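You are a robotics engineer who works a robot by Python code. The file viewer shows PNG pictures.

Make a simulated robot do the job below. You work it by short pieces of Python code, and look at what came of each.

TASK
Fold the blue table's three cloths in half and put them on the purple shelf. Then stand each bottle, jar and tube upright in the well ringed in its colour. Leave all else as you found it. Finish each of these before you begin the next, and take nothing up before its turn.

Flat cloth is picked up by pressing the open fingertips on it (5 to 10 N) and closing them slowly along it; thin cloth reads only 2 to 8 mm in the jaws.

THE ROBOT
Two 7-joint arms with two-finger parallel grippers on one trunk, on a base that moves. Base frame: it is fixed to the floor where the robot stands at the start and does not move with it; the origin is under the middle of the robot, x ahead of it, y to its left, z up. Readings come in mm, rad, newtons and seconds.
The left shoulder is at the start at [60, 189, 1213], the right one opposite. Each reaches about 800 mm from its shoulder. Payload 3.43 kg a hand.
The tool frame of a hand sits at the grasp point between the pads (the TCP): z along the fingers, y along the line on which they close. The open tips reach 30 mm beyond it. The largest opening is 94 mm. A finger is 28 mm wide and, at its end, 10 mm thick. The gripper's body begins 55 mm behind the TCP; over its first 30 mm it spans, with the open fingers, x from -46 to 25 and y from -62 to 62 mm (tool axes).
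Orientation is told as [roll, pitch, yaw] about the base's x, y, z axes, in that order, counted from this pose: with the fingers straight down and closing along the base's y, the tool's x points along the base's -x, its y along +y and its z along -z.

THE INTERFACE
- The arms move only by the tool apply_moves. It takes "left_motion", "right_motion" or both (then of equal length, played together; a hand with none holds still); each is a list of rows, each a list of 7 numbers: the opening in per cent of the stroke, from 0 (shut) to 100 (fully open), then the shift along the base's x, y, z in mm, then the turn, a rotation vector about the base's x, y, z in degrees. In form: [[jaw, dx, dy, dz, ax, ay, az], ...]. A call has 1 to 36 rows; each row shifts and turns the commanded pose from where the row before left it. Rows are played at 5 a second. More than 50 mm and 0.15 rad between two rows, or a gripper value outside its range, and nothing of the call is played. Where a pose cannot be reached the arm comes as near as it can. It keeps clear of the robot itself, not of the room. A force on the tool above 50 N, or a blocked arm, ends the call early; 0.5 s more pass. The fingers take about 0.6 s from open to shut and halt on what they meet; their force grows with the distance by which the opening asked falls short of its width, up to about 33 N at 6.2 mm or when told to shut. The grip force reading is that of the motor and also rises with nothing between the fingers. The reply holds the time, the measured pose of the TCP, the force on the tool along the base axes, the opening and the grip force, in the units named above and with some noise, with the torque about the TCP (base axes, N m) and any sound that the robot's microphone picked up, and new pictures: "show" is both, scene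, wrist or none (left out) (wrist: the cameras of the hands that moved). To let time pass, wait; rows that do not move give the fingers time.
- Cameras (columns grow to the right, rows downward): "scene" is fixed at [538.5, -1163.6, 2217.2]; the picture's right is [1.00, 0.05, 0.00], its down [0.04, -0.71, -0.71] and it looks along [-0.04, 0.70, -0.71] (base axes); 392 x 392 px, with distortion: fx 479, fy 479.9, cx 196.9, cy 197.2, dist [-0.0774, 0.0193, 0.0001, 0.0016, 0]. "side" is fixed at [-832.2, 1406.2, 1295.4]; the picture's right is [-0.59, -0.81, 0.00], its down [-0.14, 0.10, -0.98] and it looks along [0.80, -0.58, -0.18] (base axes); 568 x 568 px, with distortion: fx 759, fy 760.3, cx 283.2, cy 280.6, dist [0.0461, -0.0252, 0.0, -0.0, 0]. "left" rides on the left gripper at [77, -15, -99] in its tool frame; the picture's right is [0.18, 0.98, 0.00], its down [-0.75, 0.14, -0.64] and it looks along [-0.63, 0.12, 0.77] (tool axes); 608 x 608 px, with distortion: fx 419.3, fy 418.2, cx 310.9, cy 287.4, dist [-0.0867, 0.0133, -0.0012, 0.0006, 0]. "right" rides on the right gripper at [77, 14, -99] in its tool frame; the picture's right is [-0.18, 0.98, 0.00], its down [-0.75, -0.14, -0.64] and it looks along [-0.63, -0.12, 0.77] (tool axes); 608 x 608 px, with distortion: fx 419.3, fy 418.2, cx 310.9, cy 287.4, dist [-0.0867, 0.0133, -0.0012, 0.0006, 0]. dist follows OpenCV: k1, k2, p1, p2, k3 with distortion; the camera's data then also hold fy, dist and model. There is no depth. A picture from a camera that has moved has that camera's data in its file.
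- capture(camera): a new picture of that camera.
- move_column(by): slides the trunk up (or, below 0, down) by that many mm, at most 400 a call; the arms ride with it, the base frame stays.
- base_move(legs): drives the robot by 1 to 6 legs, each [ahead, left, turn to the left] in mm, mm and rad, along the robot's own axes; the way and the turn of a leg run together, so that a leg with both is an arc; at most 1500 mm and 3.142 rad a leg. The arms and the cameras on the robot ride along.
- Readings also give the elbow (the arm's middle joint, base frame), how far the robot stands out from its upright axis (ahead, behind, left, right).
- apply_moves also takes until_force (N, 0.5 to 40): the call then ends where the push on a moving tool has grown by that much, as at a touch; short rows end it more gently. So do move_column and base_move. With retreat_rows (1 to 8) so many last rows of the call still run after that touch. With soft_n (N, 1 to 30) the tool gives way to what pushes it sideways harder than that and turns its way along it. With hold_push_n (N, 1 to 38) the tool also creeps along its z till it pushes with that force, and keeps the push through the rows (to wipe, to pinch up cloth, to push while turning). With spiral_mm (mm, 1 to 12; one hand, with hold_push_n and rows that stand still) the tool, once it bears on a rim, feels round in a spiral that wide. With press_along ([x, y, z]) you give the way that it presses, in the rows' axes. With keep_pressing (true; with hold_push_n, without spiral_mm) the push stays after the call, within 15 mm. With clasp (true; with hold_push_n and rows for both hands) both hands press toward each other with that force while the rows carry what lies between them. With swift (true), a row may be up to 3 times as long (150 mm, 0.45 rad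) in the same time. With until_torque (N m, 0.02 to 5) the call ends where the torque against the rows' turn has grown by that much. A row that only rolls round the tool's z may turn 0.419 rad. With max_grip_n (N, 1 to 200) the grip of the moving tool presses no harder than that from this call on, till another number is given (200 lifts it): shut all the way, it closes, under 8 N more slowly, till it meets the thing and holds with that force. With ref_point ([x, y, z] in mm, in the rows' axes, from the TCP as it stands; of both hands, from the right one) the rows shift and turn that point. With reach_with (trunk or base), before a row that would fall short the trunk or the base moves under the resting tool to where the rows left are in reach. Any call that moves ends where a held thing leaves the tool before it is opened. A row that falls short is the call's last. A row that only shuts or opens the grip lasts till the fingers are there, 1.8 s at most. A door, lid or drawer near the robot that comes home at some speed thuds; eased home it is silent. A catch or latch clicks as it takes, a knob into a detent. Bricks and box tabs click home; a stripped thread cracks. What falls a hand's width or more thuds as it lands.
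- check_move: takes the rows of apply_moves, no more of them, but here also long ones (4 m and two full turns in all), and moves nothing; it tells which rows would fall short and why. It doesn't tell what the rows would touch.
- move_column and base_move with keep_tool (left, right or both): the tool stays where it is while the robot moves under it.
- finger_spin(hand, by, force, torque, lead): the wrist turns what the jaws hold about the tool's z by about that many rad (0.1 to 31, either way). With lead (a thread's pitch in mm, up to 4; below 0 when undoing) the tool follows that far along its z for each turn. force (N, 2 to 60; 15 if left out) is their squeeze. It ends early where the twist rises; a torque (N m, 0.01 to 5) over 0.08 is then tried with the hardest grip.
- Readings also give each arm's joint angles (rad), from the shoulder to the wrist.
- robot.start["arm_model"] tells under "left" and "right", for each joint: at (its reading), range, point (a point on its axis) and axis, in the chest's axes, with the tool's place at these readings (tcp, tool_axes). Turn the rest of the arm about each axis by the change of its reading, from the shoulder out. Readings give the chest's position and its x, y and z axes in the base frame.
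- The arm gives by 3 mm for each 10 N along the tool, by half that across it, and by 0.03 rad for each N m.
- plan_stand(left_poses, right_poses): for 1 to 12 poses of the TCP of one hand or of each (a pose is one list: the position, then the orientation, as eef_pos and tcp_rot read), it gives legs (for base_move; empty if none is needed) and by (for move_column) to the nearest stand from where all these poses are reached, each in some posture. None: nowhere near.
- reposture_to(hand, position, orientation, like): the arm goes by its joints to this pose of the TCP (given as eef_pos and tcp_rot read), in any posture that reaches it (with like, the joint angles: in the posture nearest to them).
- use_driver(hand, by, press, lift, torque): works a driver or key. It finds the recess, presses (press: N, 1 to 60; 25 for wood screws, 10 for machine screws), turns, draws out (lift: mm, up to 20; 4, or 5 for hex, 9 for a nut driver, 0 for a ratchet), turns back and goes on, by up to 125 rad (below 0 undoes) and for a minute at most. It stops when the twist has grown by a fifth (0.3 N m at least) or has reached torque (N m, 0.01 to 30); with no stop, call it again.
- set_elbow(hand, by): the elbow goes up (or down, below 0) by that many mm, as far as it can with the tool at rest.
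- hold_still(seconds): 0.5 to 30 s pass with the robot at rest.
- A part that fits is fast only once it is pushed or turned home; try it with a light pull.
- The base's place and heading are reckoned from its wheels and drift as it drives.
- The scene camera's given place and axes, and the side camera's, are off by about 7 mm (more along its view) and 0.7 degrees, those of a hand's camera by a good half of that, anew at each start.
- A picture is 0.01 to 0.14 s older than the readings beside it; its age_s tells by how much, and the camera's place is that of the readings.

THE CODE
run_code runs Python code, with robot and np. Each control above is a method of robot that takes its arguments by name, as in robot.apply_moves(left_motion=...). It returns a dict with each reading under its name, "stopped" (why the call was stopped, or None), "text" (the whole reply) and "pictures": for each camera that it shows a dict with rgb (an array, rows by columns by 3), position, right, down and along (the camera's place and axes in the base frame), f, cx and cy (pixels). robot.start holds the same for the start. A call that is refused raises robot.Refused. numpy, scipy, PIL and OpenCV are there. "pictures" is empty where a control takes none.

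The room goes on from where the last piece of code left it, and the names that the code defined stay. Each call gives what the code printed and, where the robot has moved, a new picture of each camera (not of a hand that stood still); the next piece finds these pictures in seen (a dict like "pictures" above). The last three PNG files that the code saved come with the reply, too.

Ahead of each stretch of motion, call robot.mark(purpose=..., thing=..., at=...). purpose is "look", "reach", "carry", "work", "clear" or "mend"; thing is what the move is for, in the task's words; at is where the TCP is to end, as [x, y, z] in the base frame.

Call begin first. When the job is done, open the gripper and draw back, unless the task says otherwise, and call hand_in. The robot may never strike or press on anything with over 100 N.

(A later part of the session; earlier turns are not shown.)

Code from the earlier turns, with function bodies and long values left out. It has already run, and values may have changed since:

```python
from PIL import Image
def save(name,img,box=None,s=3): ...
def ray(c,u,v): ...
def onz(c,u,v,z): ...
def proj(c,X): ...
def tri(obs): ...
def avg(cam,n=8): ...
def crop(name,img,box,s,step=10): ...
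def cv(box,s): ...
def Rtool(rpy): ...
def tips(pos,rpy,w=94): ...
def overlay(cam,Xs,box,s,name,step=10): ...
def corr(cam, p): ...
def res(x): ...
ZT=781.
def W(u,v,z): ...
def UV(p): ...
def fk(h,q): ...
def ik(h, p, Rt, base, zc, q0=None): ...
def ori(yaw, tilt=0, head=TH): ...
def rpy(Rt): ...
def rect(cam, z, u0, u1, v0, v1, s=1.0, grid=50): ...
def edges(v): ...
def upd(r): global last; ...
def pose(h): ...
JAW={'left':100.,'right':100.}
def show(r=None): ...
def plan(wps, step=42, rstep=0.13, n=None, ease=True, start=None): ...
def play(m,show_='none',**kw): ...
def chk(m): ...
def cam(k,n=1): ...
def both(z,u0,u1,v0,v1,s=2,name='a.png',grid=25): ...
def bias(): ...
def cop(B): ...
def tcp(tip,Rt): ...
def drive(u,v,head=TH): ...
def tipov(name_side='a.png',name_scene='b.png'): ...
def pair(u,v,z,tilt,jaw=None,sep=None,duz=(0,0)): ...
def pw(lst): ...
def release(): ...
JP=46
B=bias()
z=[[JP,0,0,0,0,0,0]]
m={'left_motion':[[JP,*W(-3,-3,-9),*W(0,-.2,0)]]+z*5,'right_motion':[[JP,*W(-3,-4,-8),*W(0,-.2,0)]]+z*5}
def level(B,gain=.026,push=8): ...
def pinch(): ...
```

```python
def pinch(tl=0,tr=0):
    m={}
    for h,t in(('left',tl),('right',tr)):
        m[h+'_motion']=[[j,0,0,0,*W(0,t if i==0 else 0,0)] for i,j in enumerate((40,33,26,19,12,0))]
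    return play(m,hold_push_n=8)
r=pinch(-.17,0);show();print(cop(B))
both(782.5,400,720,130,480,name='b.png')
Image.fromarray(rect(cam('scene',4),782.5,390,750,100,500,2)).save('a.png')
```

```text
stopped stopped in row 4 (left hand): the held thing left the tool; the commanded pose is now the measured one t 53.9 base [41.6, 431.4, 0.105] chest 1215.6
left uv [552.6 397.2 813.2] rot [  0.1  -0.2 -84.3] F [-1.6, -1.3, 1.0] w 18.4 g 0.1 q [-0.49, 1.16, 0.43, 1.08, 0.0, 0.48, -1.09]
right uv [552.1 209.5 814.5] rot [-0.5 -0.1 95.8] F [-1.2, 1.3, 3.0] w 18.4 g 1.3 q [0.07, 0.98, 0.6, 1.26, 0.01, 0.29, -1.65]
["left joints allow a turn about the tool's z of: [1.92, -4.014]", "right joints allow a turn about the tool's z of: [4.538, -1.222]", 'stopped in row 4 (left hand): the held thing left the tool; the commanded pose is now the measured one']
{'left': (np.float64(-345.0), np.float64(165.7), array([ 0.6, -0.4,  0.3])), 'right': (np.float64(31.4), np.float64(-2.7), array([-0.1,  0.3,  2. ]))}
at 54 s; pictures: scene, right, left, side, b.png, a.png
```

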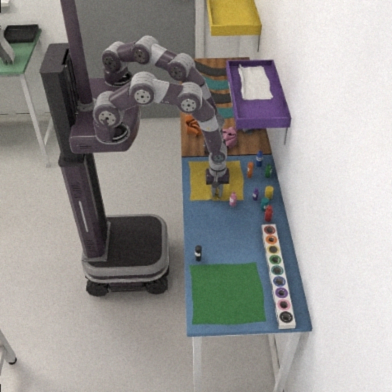

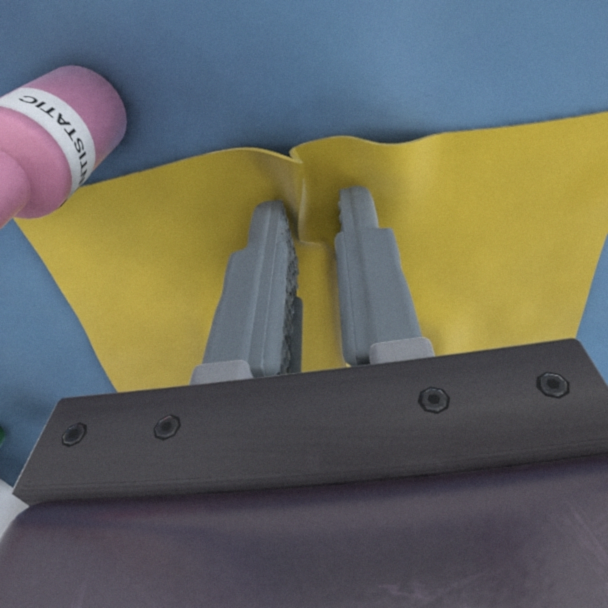

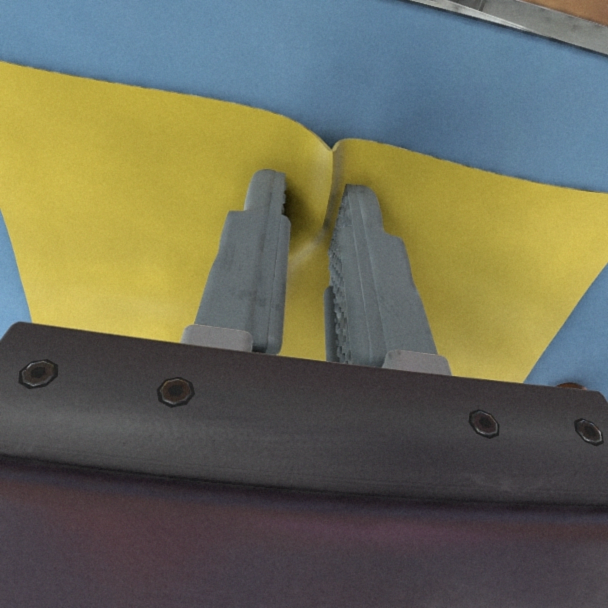

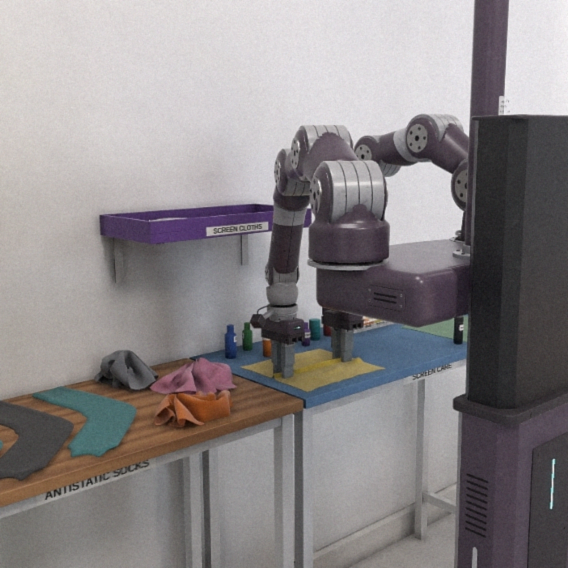

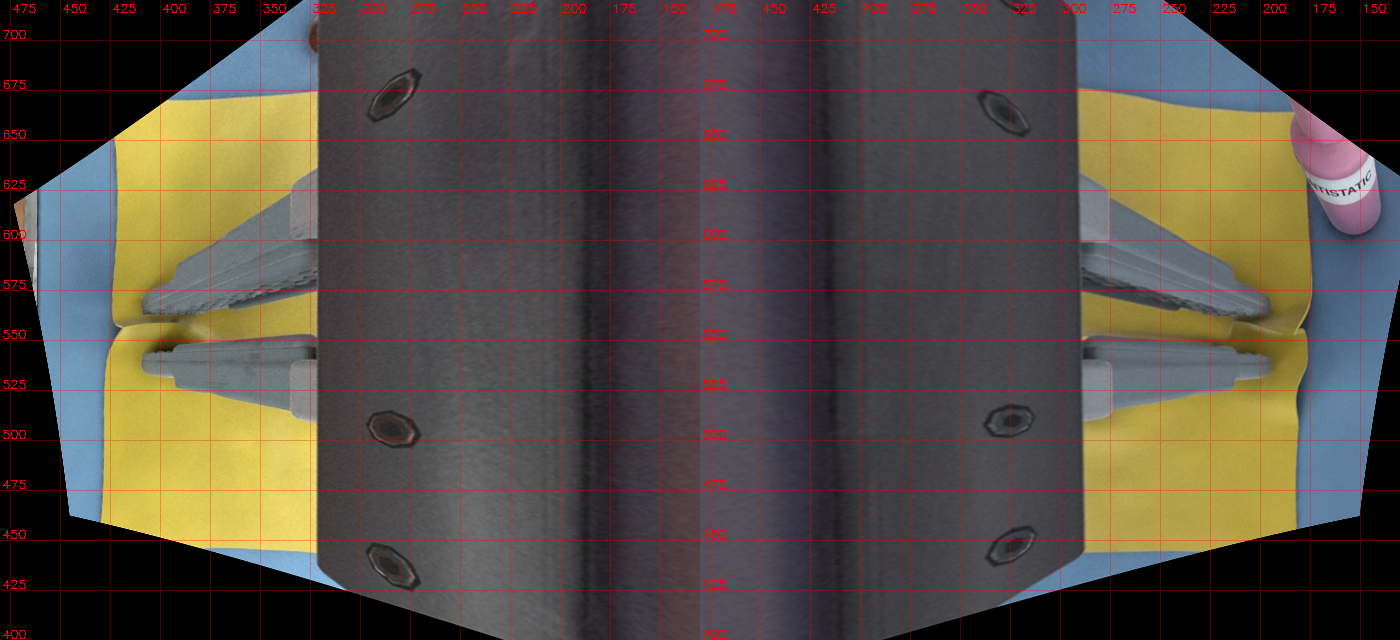

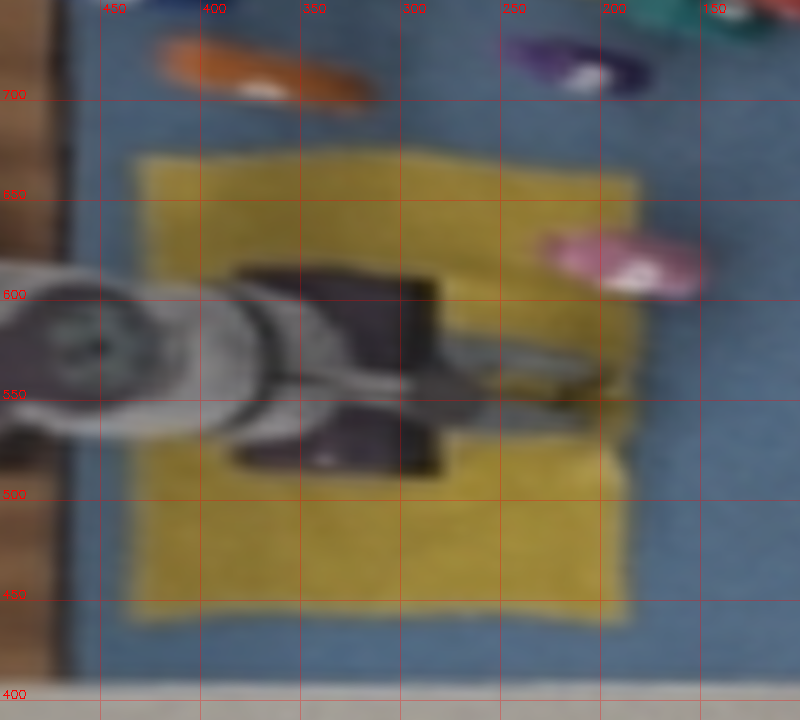

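```python
m={}
for h,t in(('left',.25),('right',.1)):
    m[h+'_motion']=[[19,0,0,-2,*W(0,t,0)],[19,0,0,0,0,0,0],[19,0,0,0,0,0,0],[10,0,0,0,0,0,0],[0,0,0,0,0,0,0]]
r=play(m,hold_push_n=8);show();print(cop(B))
both(782.5,400,720,130,480,name='b.png')
Image.fromarray(rect(cam('scene',4),782.5,390,750,100,500,2)).save('a.png')
```

```text
stopped None t 60.2 base [41.6, 431.4, 0.105] chest 1216.1
left uv [552.8 397.3 812.8] rot [  0.3  -0.1 -84.4] F [-1.0, -0.8, 10.1] w 8.6 g 5.9 q [-0.49, 1.16, 0.43, 1.07, -0.0, 0.48, -1.08]
right uv [552.  209.8 814.4] rot [-0.5  0.  95.8] F [-2.2, -0.2, 8.6] w 2.6 g 21.8 q [0.07, 0.98, 0.6, 1.26, 0.0, 0.29, -1.64]
["left joints allow a turn about the tool's z of: [1.92, -4.014]", "right joints allow a turn about the tool's z of: [4.538, -1.222]"]
{'left': (np.float64(-5.1), np.float64(8.4), array([1.2, 0.1, 9.4])), 'right': (np.float64(5.2), np.float64(-5.0), array([-1.2, -1.1,  7.6]))}
at 60 s; pictures: scene, right, left, side, b.png, a.png
```

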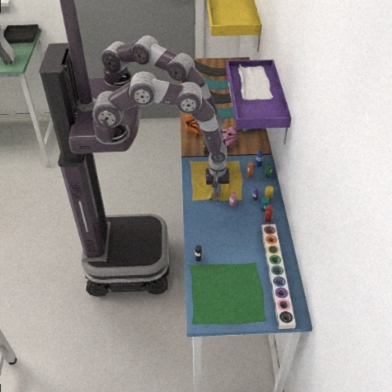

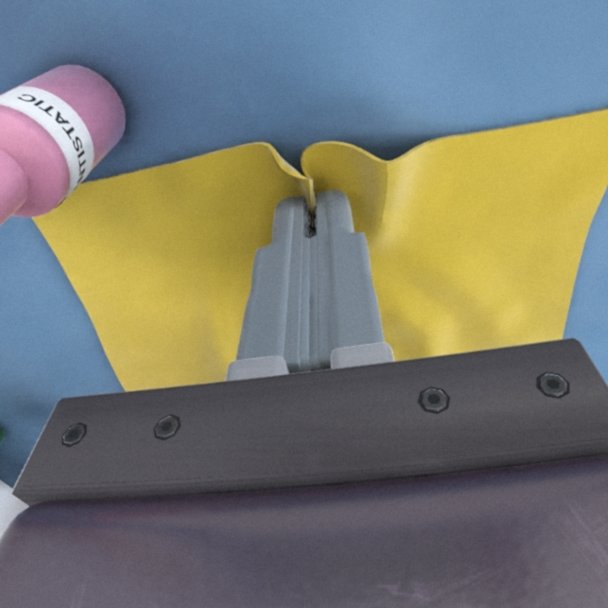

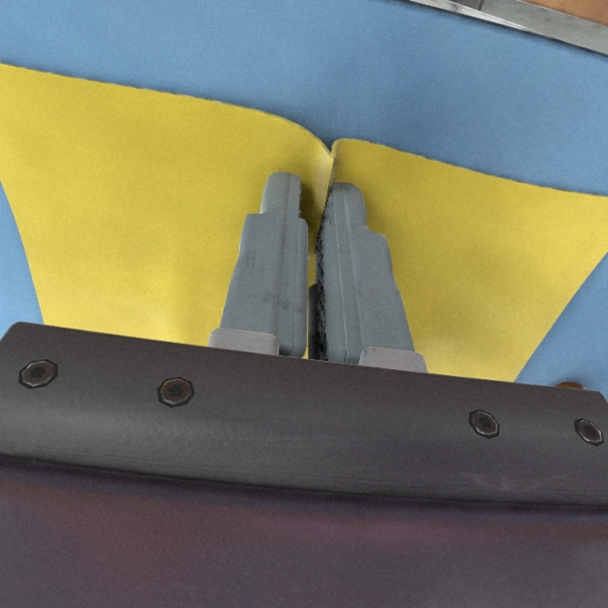

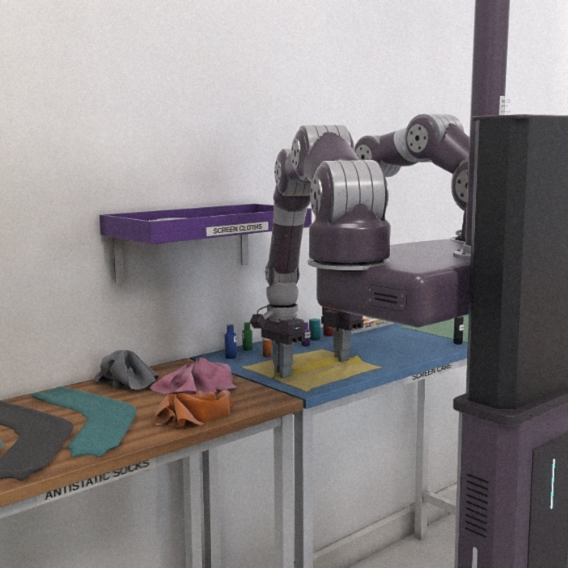

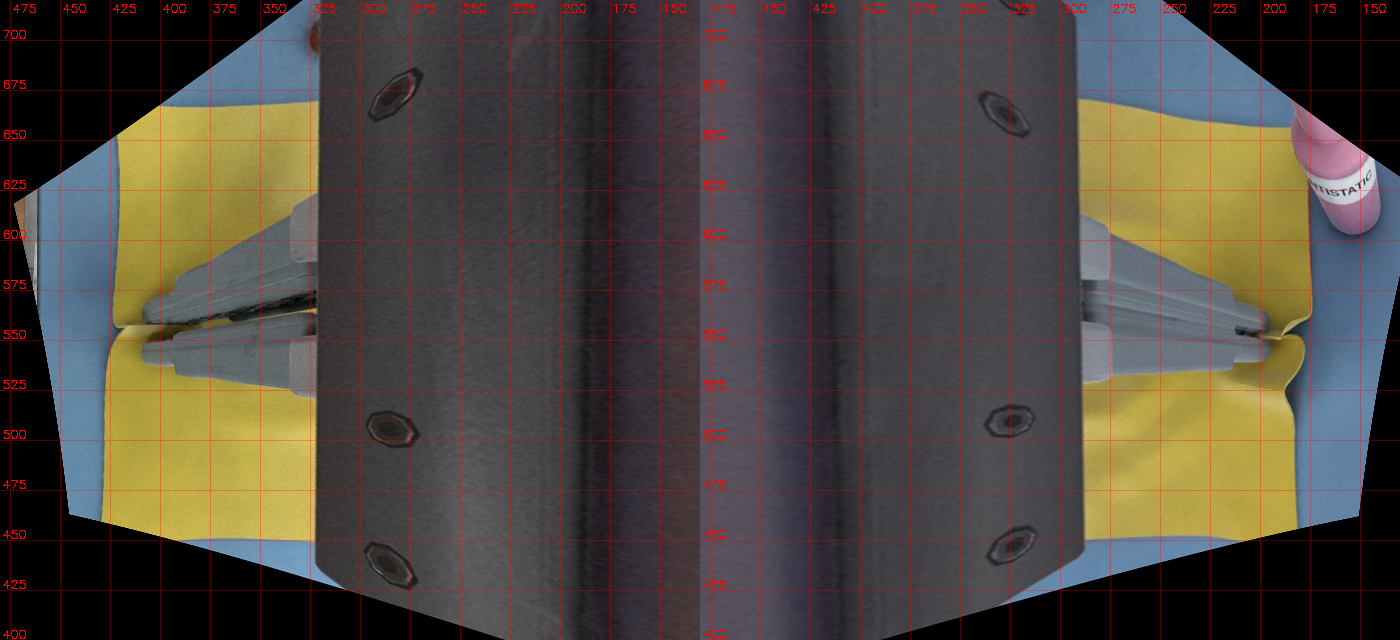

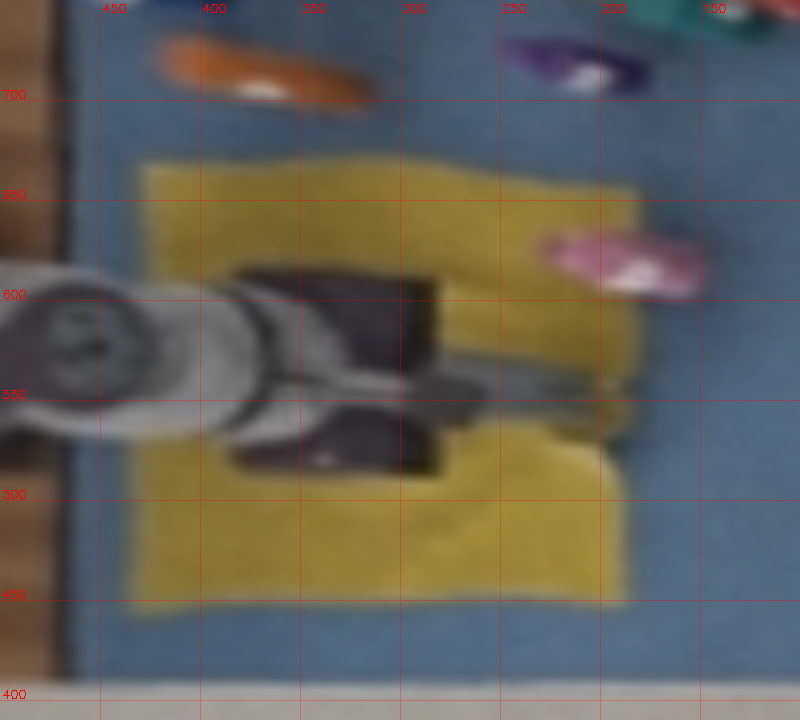

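```python
r=play({'left_motion':[[14,0,0,2.5,0,0,0],[0,0,0,0,0,0,0]]});show()
crop('a.png',cam('left',2)['rgb'],(220,100,420,300),4,20)
```

```text
stopped None t 65.5 base [41.6, 431.4, 0.105] chest 1215.9
left uv [552.  397.3 813.1] rot [  0.4  -0.1 -84.4] F [-0.5, -3.0, 3.0] w 3.0 g 5.4 q [-0.5, 1.15, 0.44, 1.08, -0.0, 0.47, -1.08]
right uv [552.1 209.6 814.4] rot [-0.5 -0.1 95.8] F [-2.3, 2.6, 6.8] w 2.6 g 21.9 q [0.07, 0.98, 0.6, 1.26, 0.01, 0.29, -1.65]
["left joints allow a turn about the tool's z of: [1.92, -4.014]"]
at 66 s; pictures: scene, left, side, a.png
```

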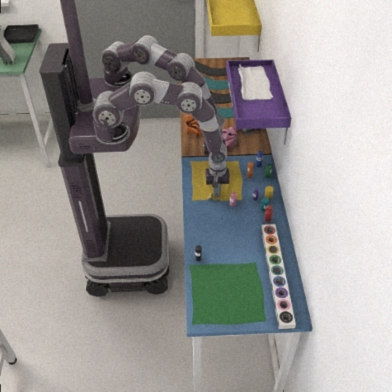

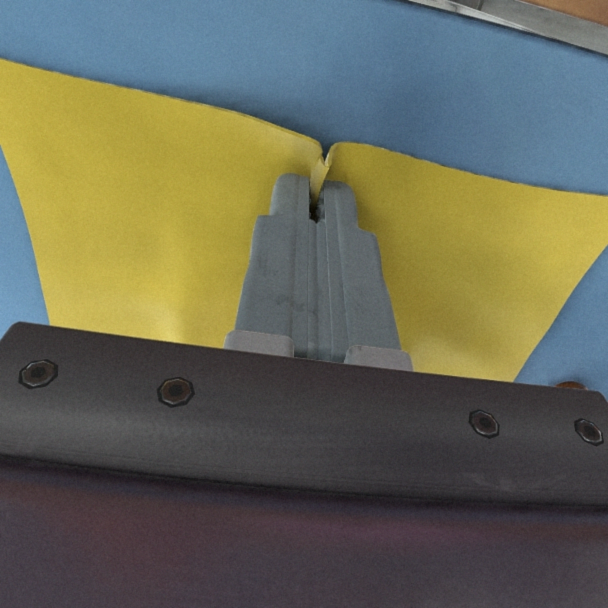

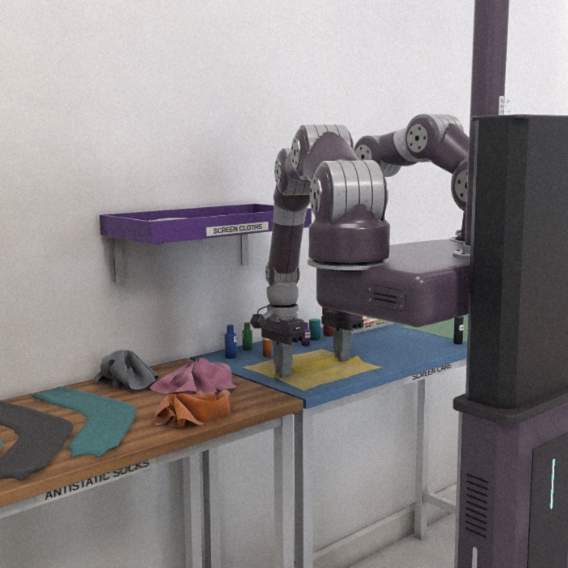

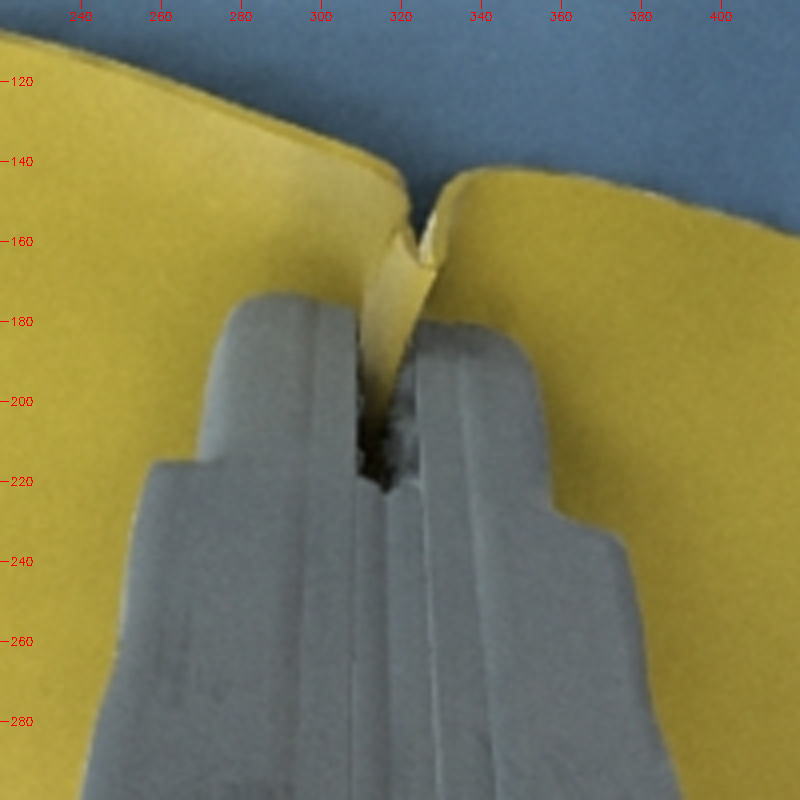

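```python
robot.mark(purpose='work',thing='yellow cloth',at=(pose('left')[0]+W(-15,0,137)).tolist())
dz=[3,5,10,17,24,28,28,22];du=[0,0,0,0,0,-3,-5,-7]
rl=[[0,*W(a_,0,d),0,0,0] for a_,d in zip(du,dz)]
rr=[[0,*W(a_,.7 if i<3 else 0,d),0,0,0] for i,(a_,d) in enumerate(zip(du,dz))]
r=play({'left_motion':rl,'right_motion':rr});show();tipov()
```

```text
stopped None t 67.7 base [41.6, 431.4, 0.105] chest 1215.8
left uv [537.9 397.3 948.7] rot [  0.   -0.1 -84.4] F [-1.7, -1.5, 0.7] w 3.0 g 4.7 q [-0.51, 0.74, 0.45, 1.36, 0.0, 0.59, -1.07]
right uv [537.8 211.8 948.3] rot [-0.4 -0.1 95.8] F [-1.3, 1.1, 1.2] w 2.4 g 21.6 q [0.07, 0.55, 0.59, 1.56, 0.0, 0.43, -1.64]
["left joints allow a turn about the tool's z of: [1.92, -4.014]", "right joints allow a turn about the tool's z of: [4.538, -1.222]"]
at 70 s; pictures: scene, right, left, side, a.png, b.png
```

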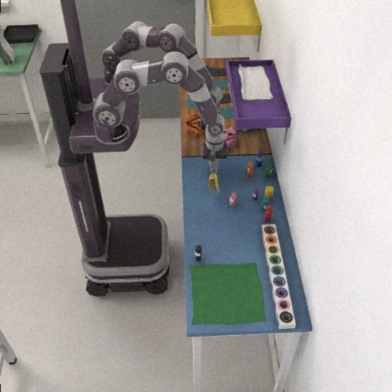

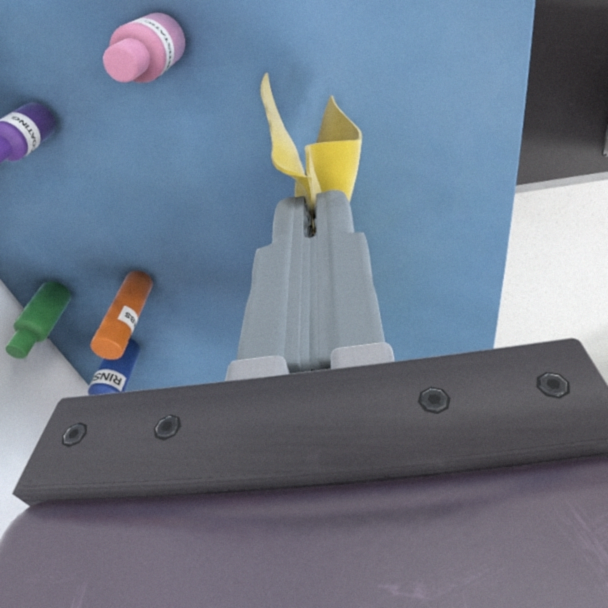

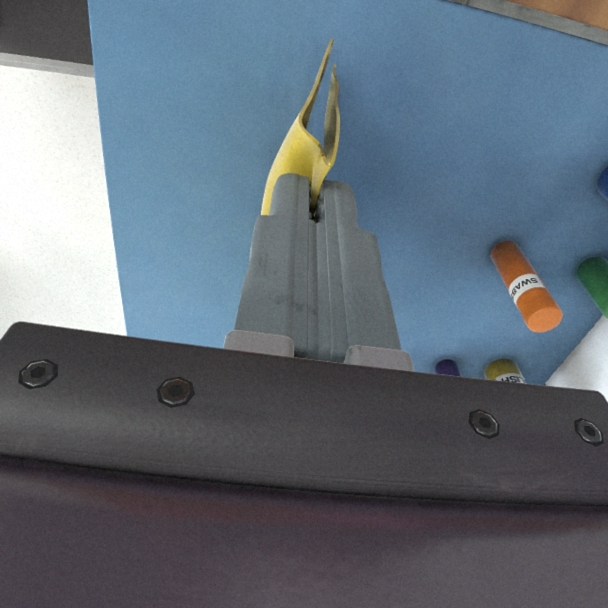

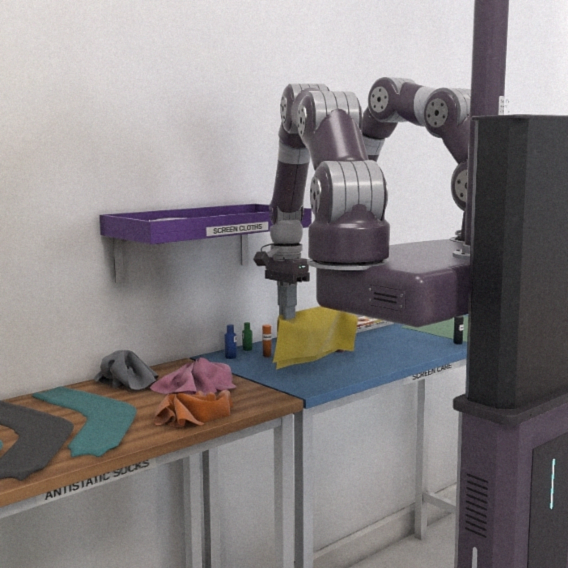

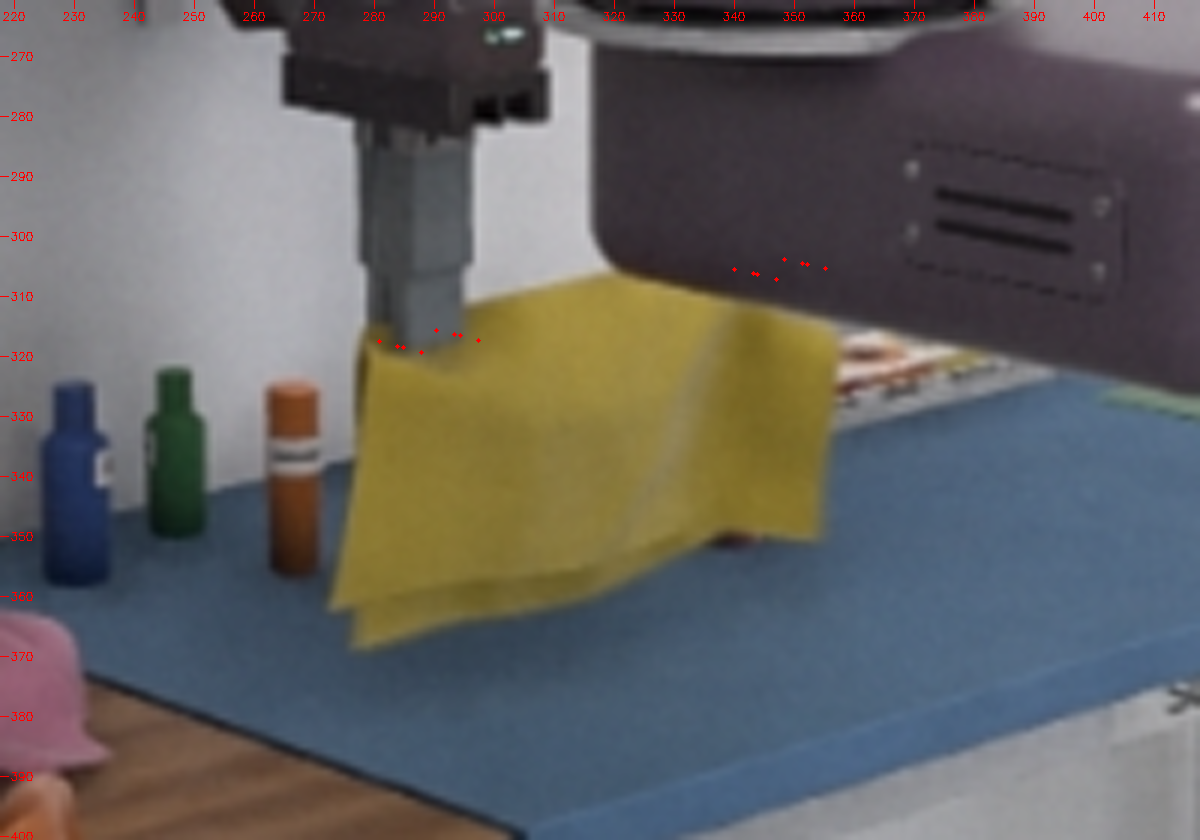

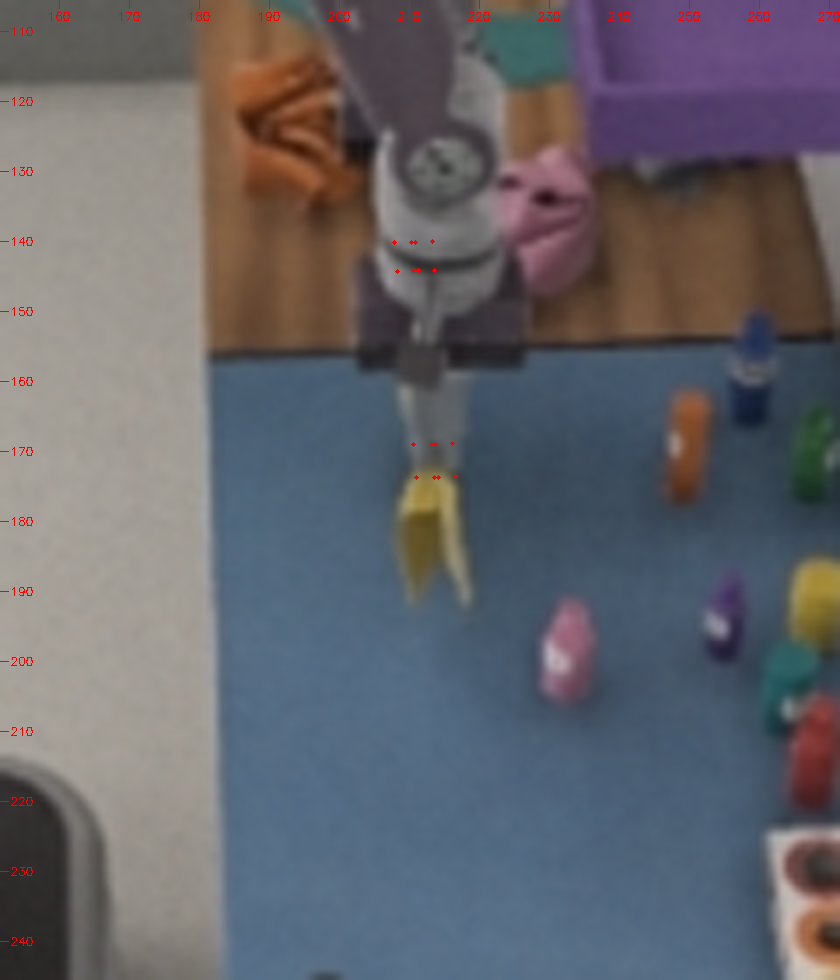

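```python
SEP=186.
v=465
m=plan(pw([pair(520,340,1060,15,0),pair(535,410,1230,33),pair(620,450,1285,42),pair(720,v,1278,45),pair(782,v,1250,45)]),step=38)
chk(m)
robot.mark(purpose='carry',thing='yellow cloth',at=pair(675,v,1146,48)[0][0].tolist())
r=play(m);show();tipov()
```

```text
18 rows: every row is in reach
stopped None t 74.6 base [41.6, 431.4, 0.105] chest 1218.2
left uv [ 760.2  558.2 1271. ] rot [ 44.9  -0.1 -84. ] F [-1.8, -2.6, 0.7] w 2.8 g 5.2 q [-0.12, 0.48, 0.21, 1.16, -0.17, 0.51, -1.33]
right uv [ 760.   372.2 1271.7] rot [-45.    0.2  95.9] F [-1.5, 1.6, 0.4] w 2.4 g 22.5 q [-0.28, 0.54, 0.19, 1.08, -0.36, 0.59, -1.06]
["left joints allow a turn about the tool's z of: [1.571, -4.363]", "right joints allow a turn about the tool's z of: [4.014, -1.92]"]
at 75 s; pictures: scene, right, left, side, a.png, b.png
```

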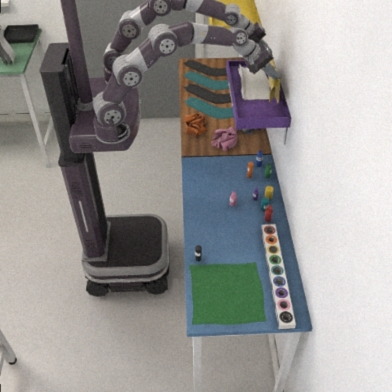

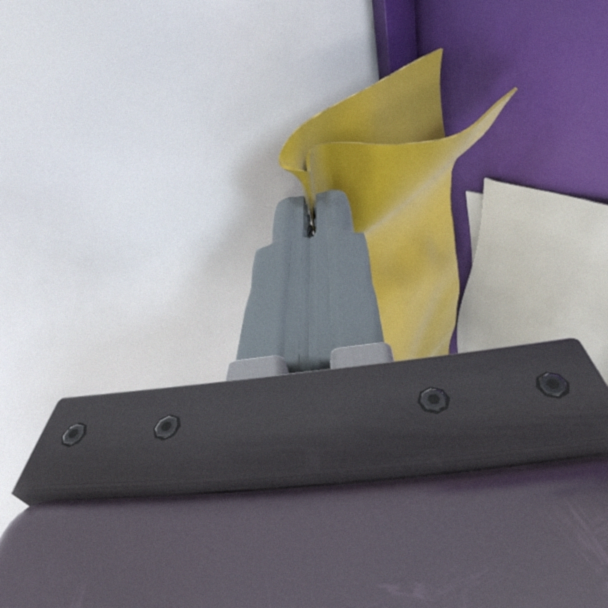

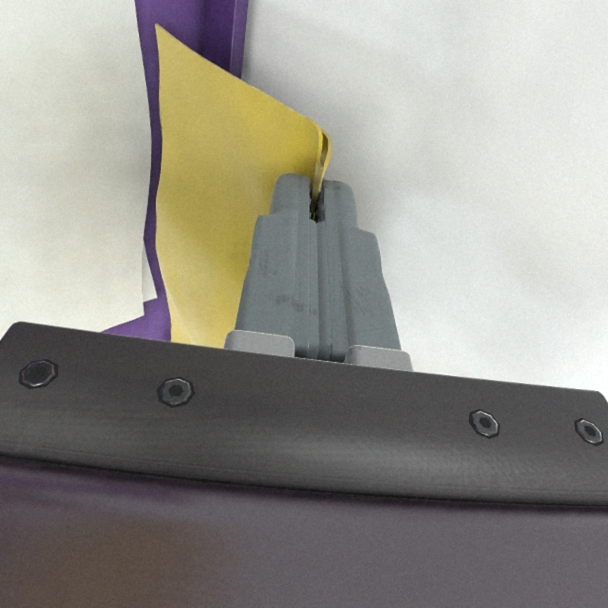

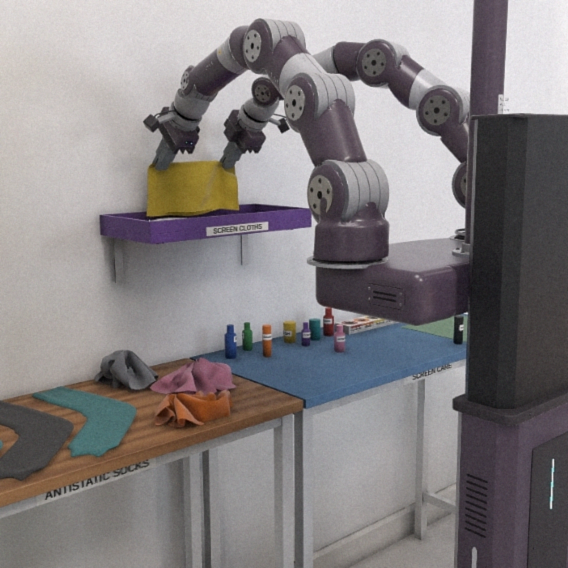

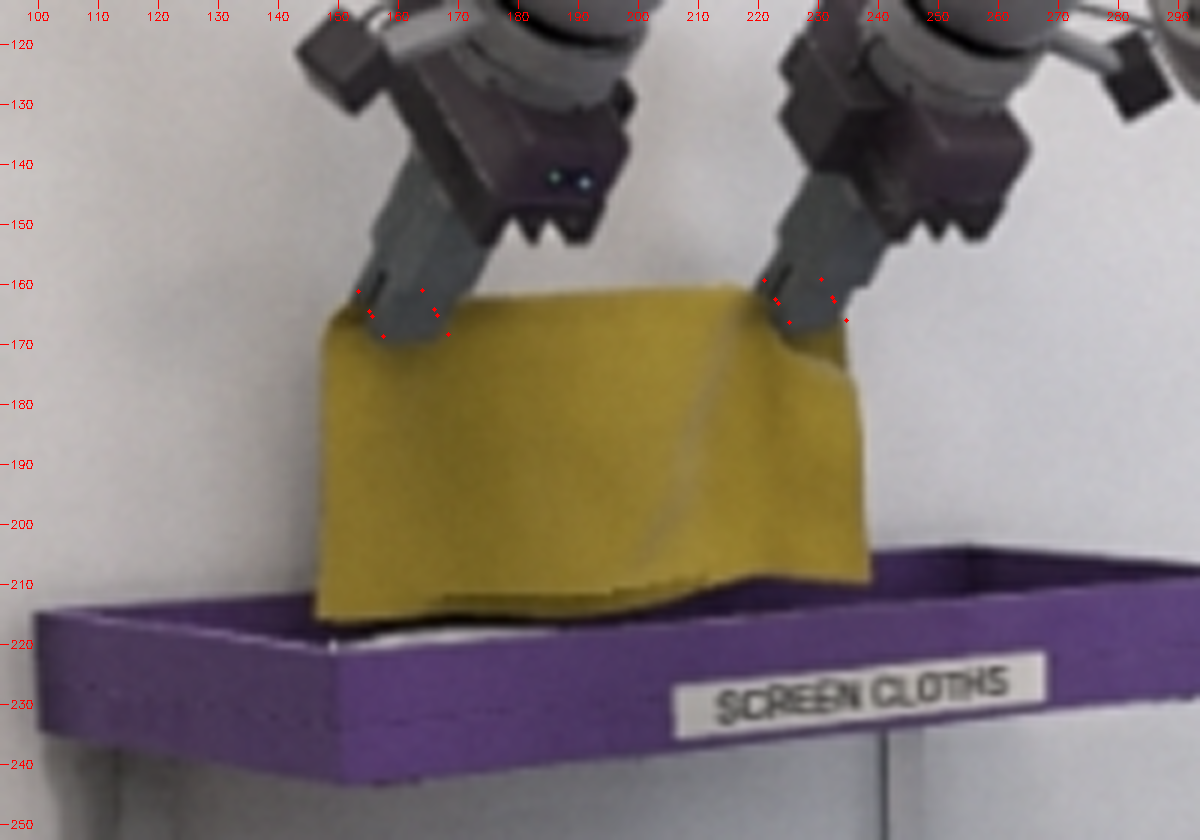

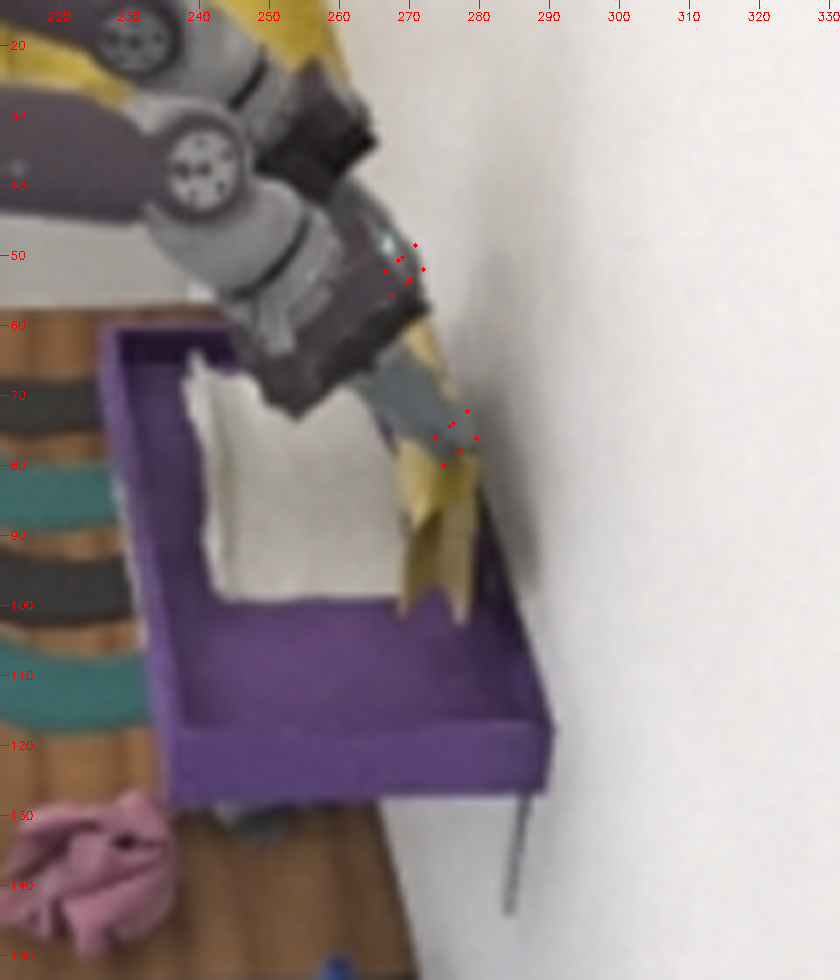

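```python
m=plan(pw([pair(781,v,1233,45),pair(767,v,1220,45),pair(743,v,1203,45),pair(718,v,1179,46),pair(694,v,1156,47),pair(680,v,1146,48)]),step=13)
chk(m)
robot.mark(purpose='carry',thing='yellow cloth',at=pair(680,v,1146,48)[0][0].tolist())
r=play(m);show();tipov()
Image.fromarray(rect(cam('scene',6),1125,600,850,230,710,2.5)).save('c.png')
```

```text
14 rows: every row is in reach
stopped None t 78.1 base [41.6, 431.4, 0.105] chest 1218.3
left uv [ 657.3  558.4 1166.2] rot [ 48.2  -0.1 -84.4] F [-1.5, -3.6, 0.6] w 2.8 g 4.7 q [-0.16, -0.15, 1.09, 1.28, -0.93, 0.14, -0.55]
right uv [ 658.4  372.2 1165.4] rot [-47.8  -0.2  95.6] F [-1.6, 2.1, 0.3] w 2.4 g 22.1 q [-0.36, -0.01, 0.95, 1.29, -1.2, 0.29, -0.13]
["left joints allow a turn about the tool's z of: [4.014, -4.014]", "right joints allow a turn about the tool's z of: [3.665, -3.491]"]
at 78 s; pictures: scene, right, left, side, a.png, b.png, c.png
```

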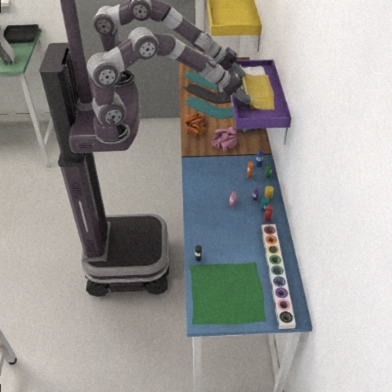

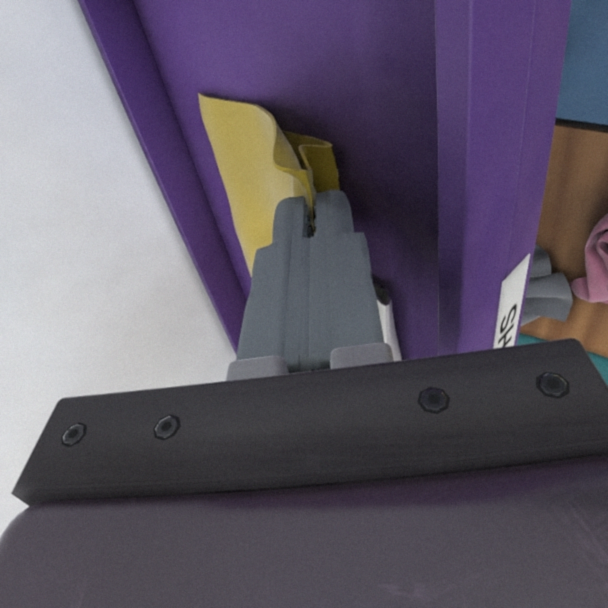

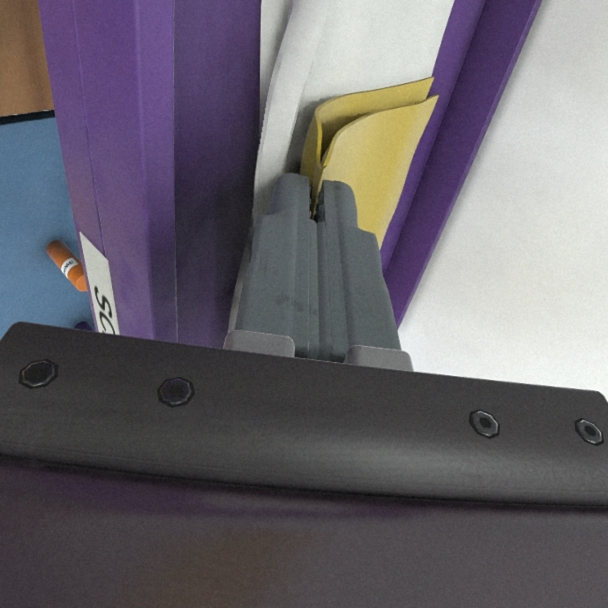

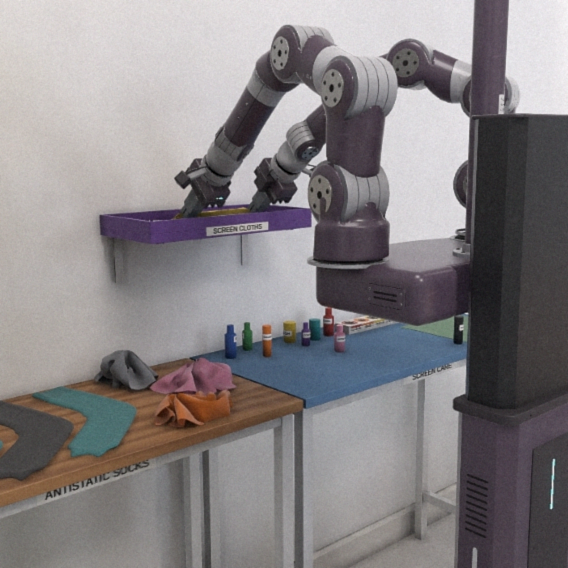

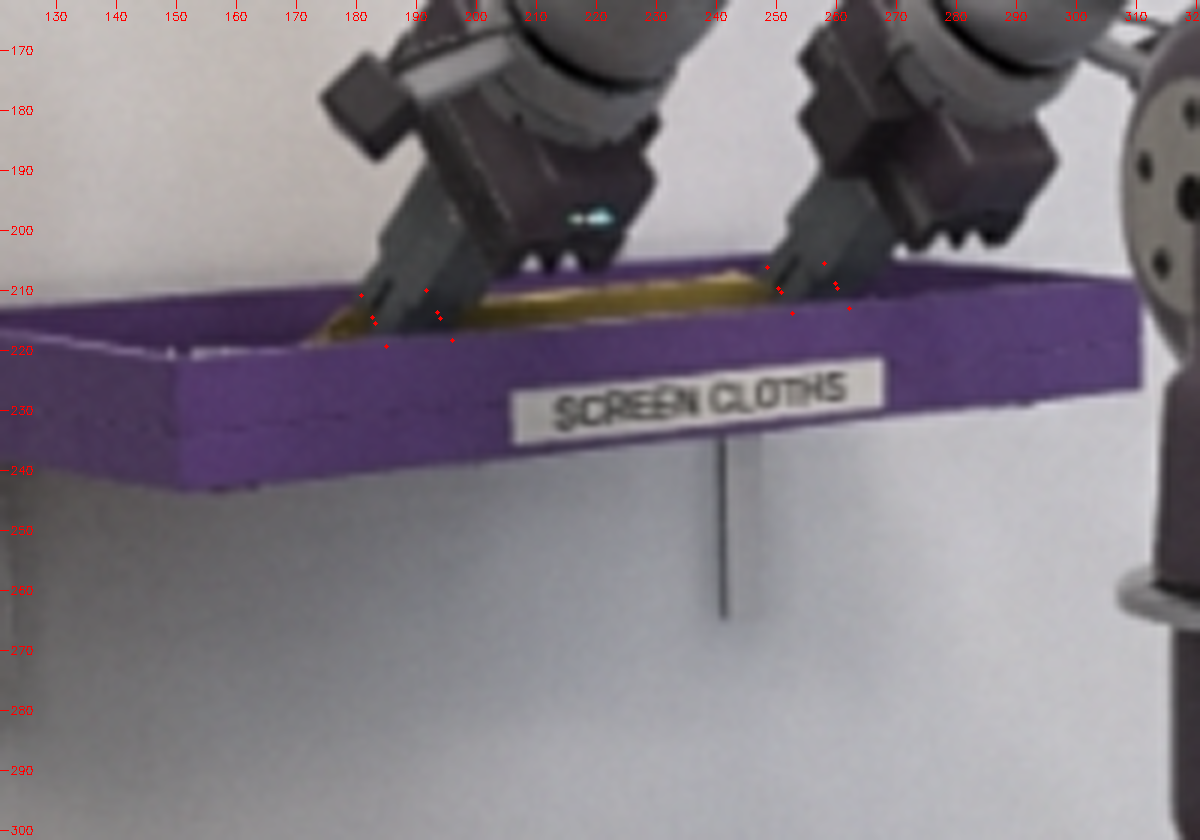

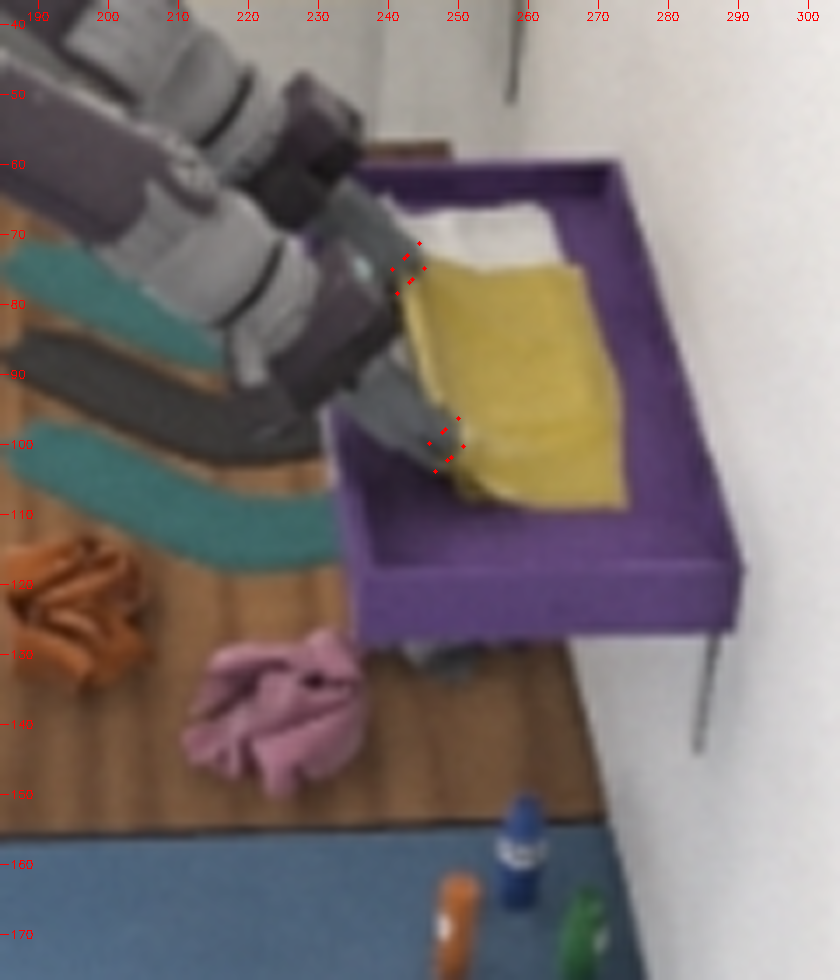

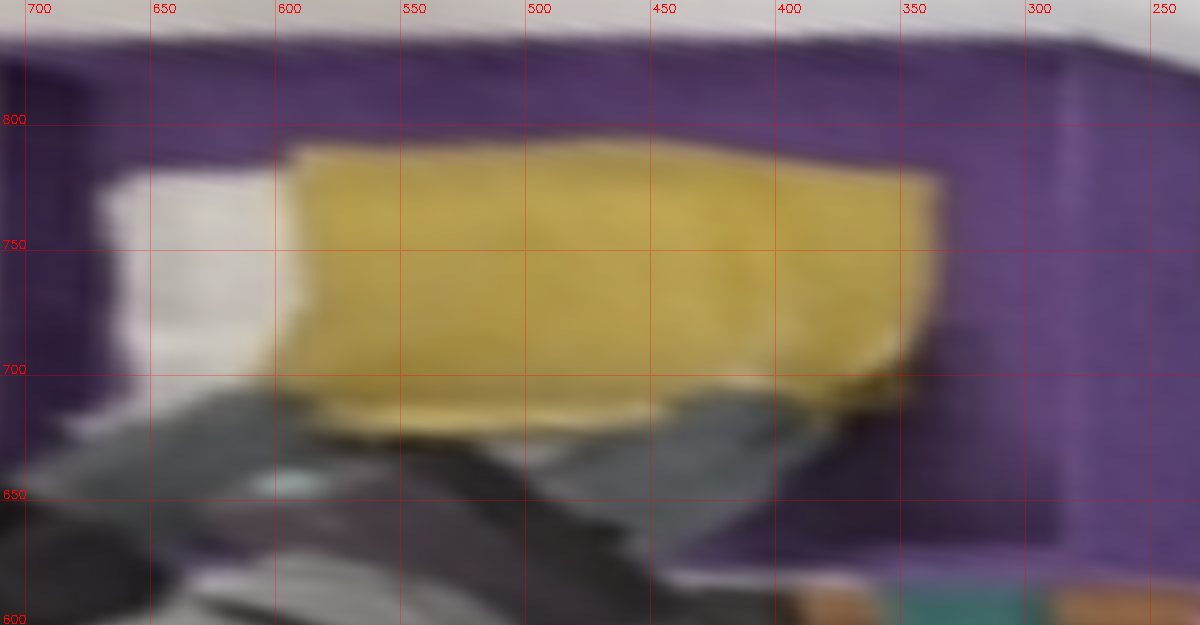

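```python
crop('b.png',cam('right',3)['rgb'],(180,70,380,230),5,20)
robot.mark(purpose='clear',thing='yellow cloth',at=(pose('left')[0]+W(-59,0,56)).tolist())
r=release();show()
both(1126,600,850,300,680,1.8,'a.png',25)
crop('c.png',cam('right',3)['rgb'],(180,30,420,230),4,20)
```

```text
stopped None t 80.2 base [41.5, 431.4, 0.105] chest 1222.2
left uv [ 598.4  558.9 1222.5] rot [ 48.1  -0.1 -84.4] F [-1.7, -2.6, 0.8] w 20.8 g 0.1 q [-0.18, -0.29, 0.83, 1.67, -0.92, 0.16, -0.54]
right uv [ 598.7  372.1 1221.5] rot [-48.   -0.2  95.6] F [-1.7, 1.8, -0.3] w 20.4 g 0.1 q [-0.42, -0.25, 0.9, 1.52, -1.06, 0.36, -0.24]
["left joints allow a turn about the tool's z of: [3.491, -3.665]", "right joints allow a turn about the tool's z of: [3.316, -3.142]"]
at 80 s; pictures: scene, right, left, side, b.png, a.png, c.png
```

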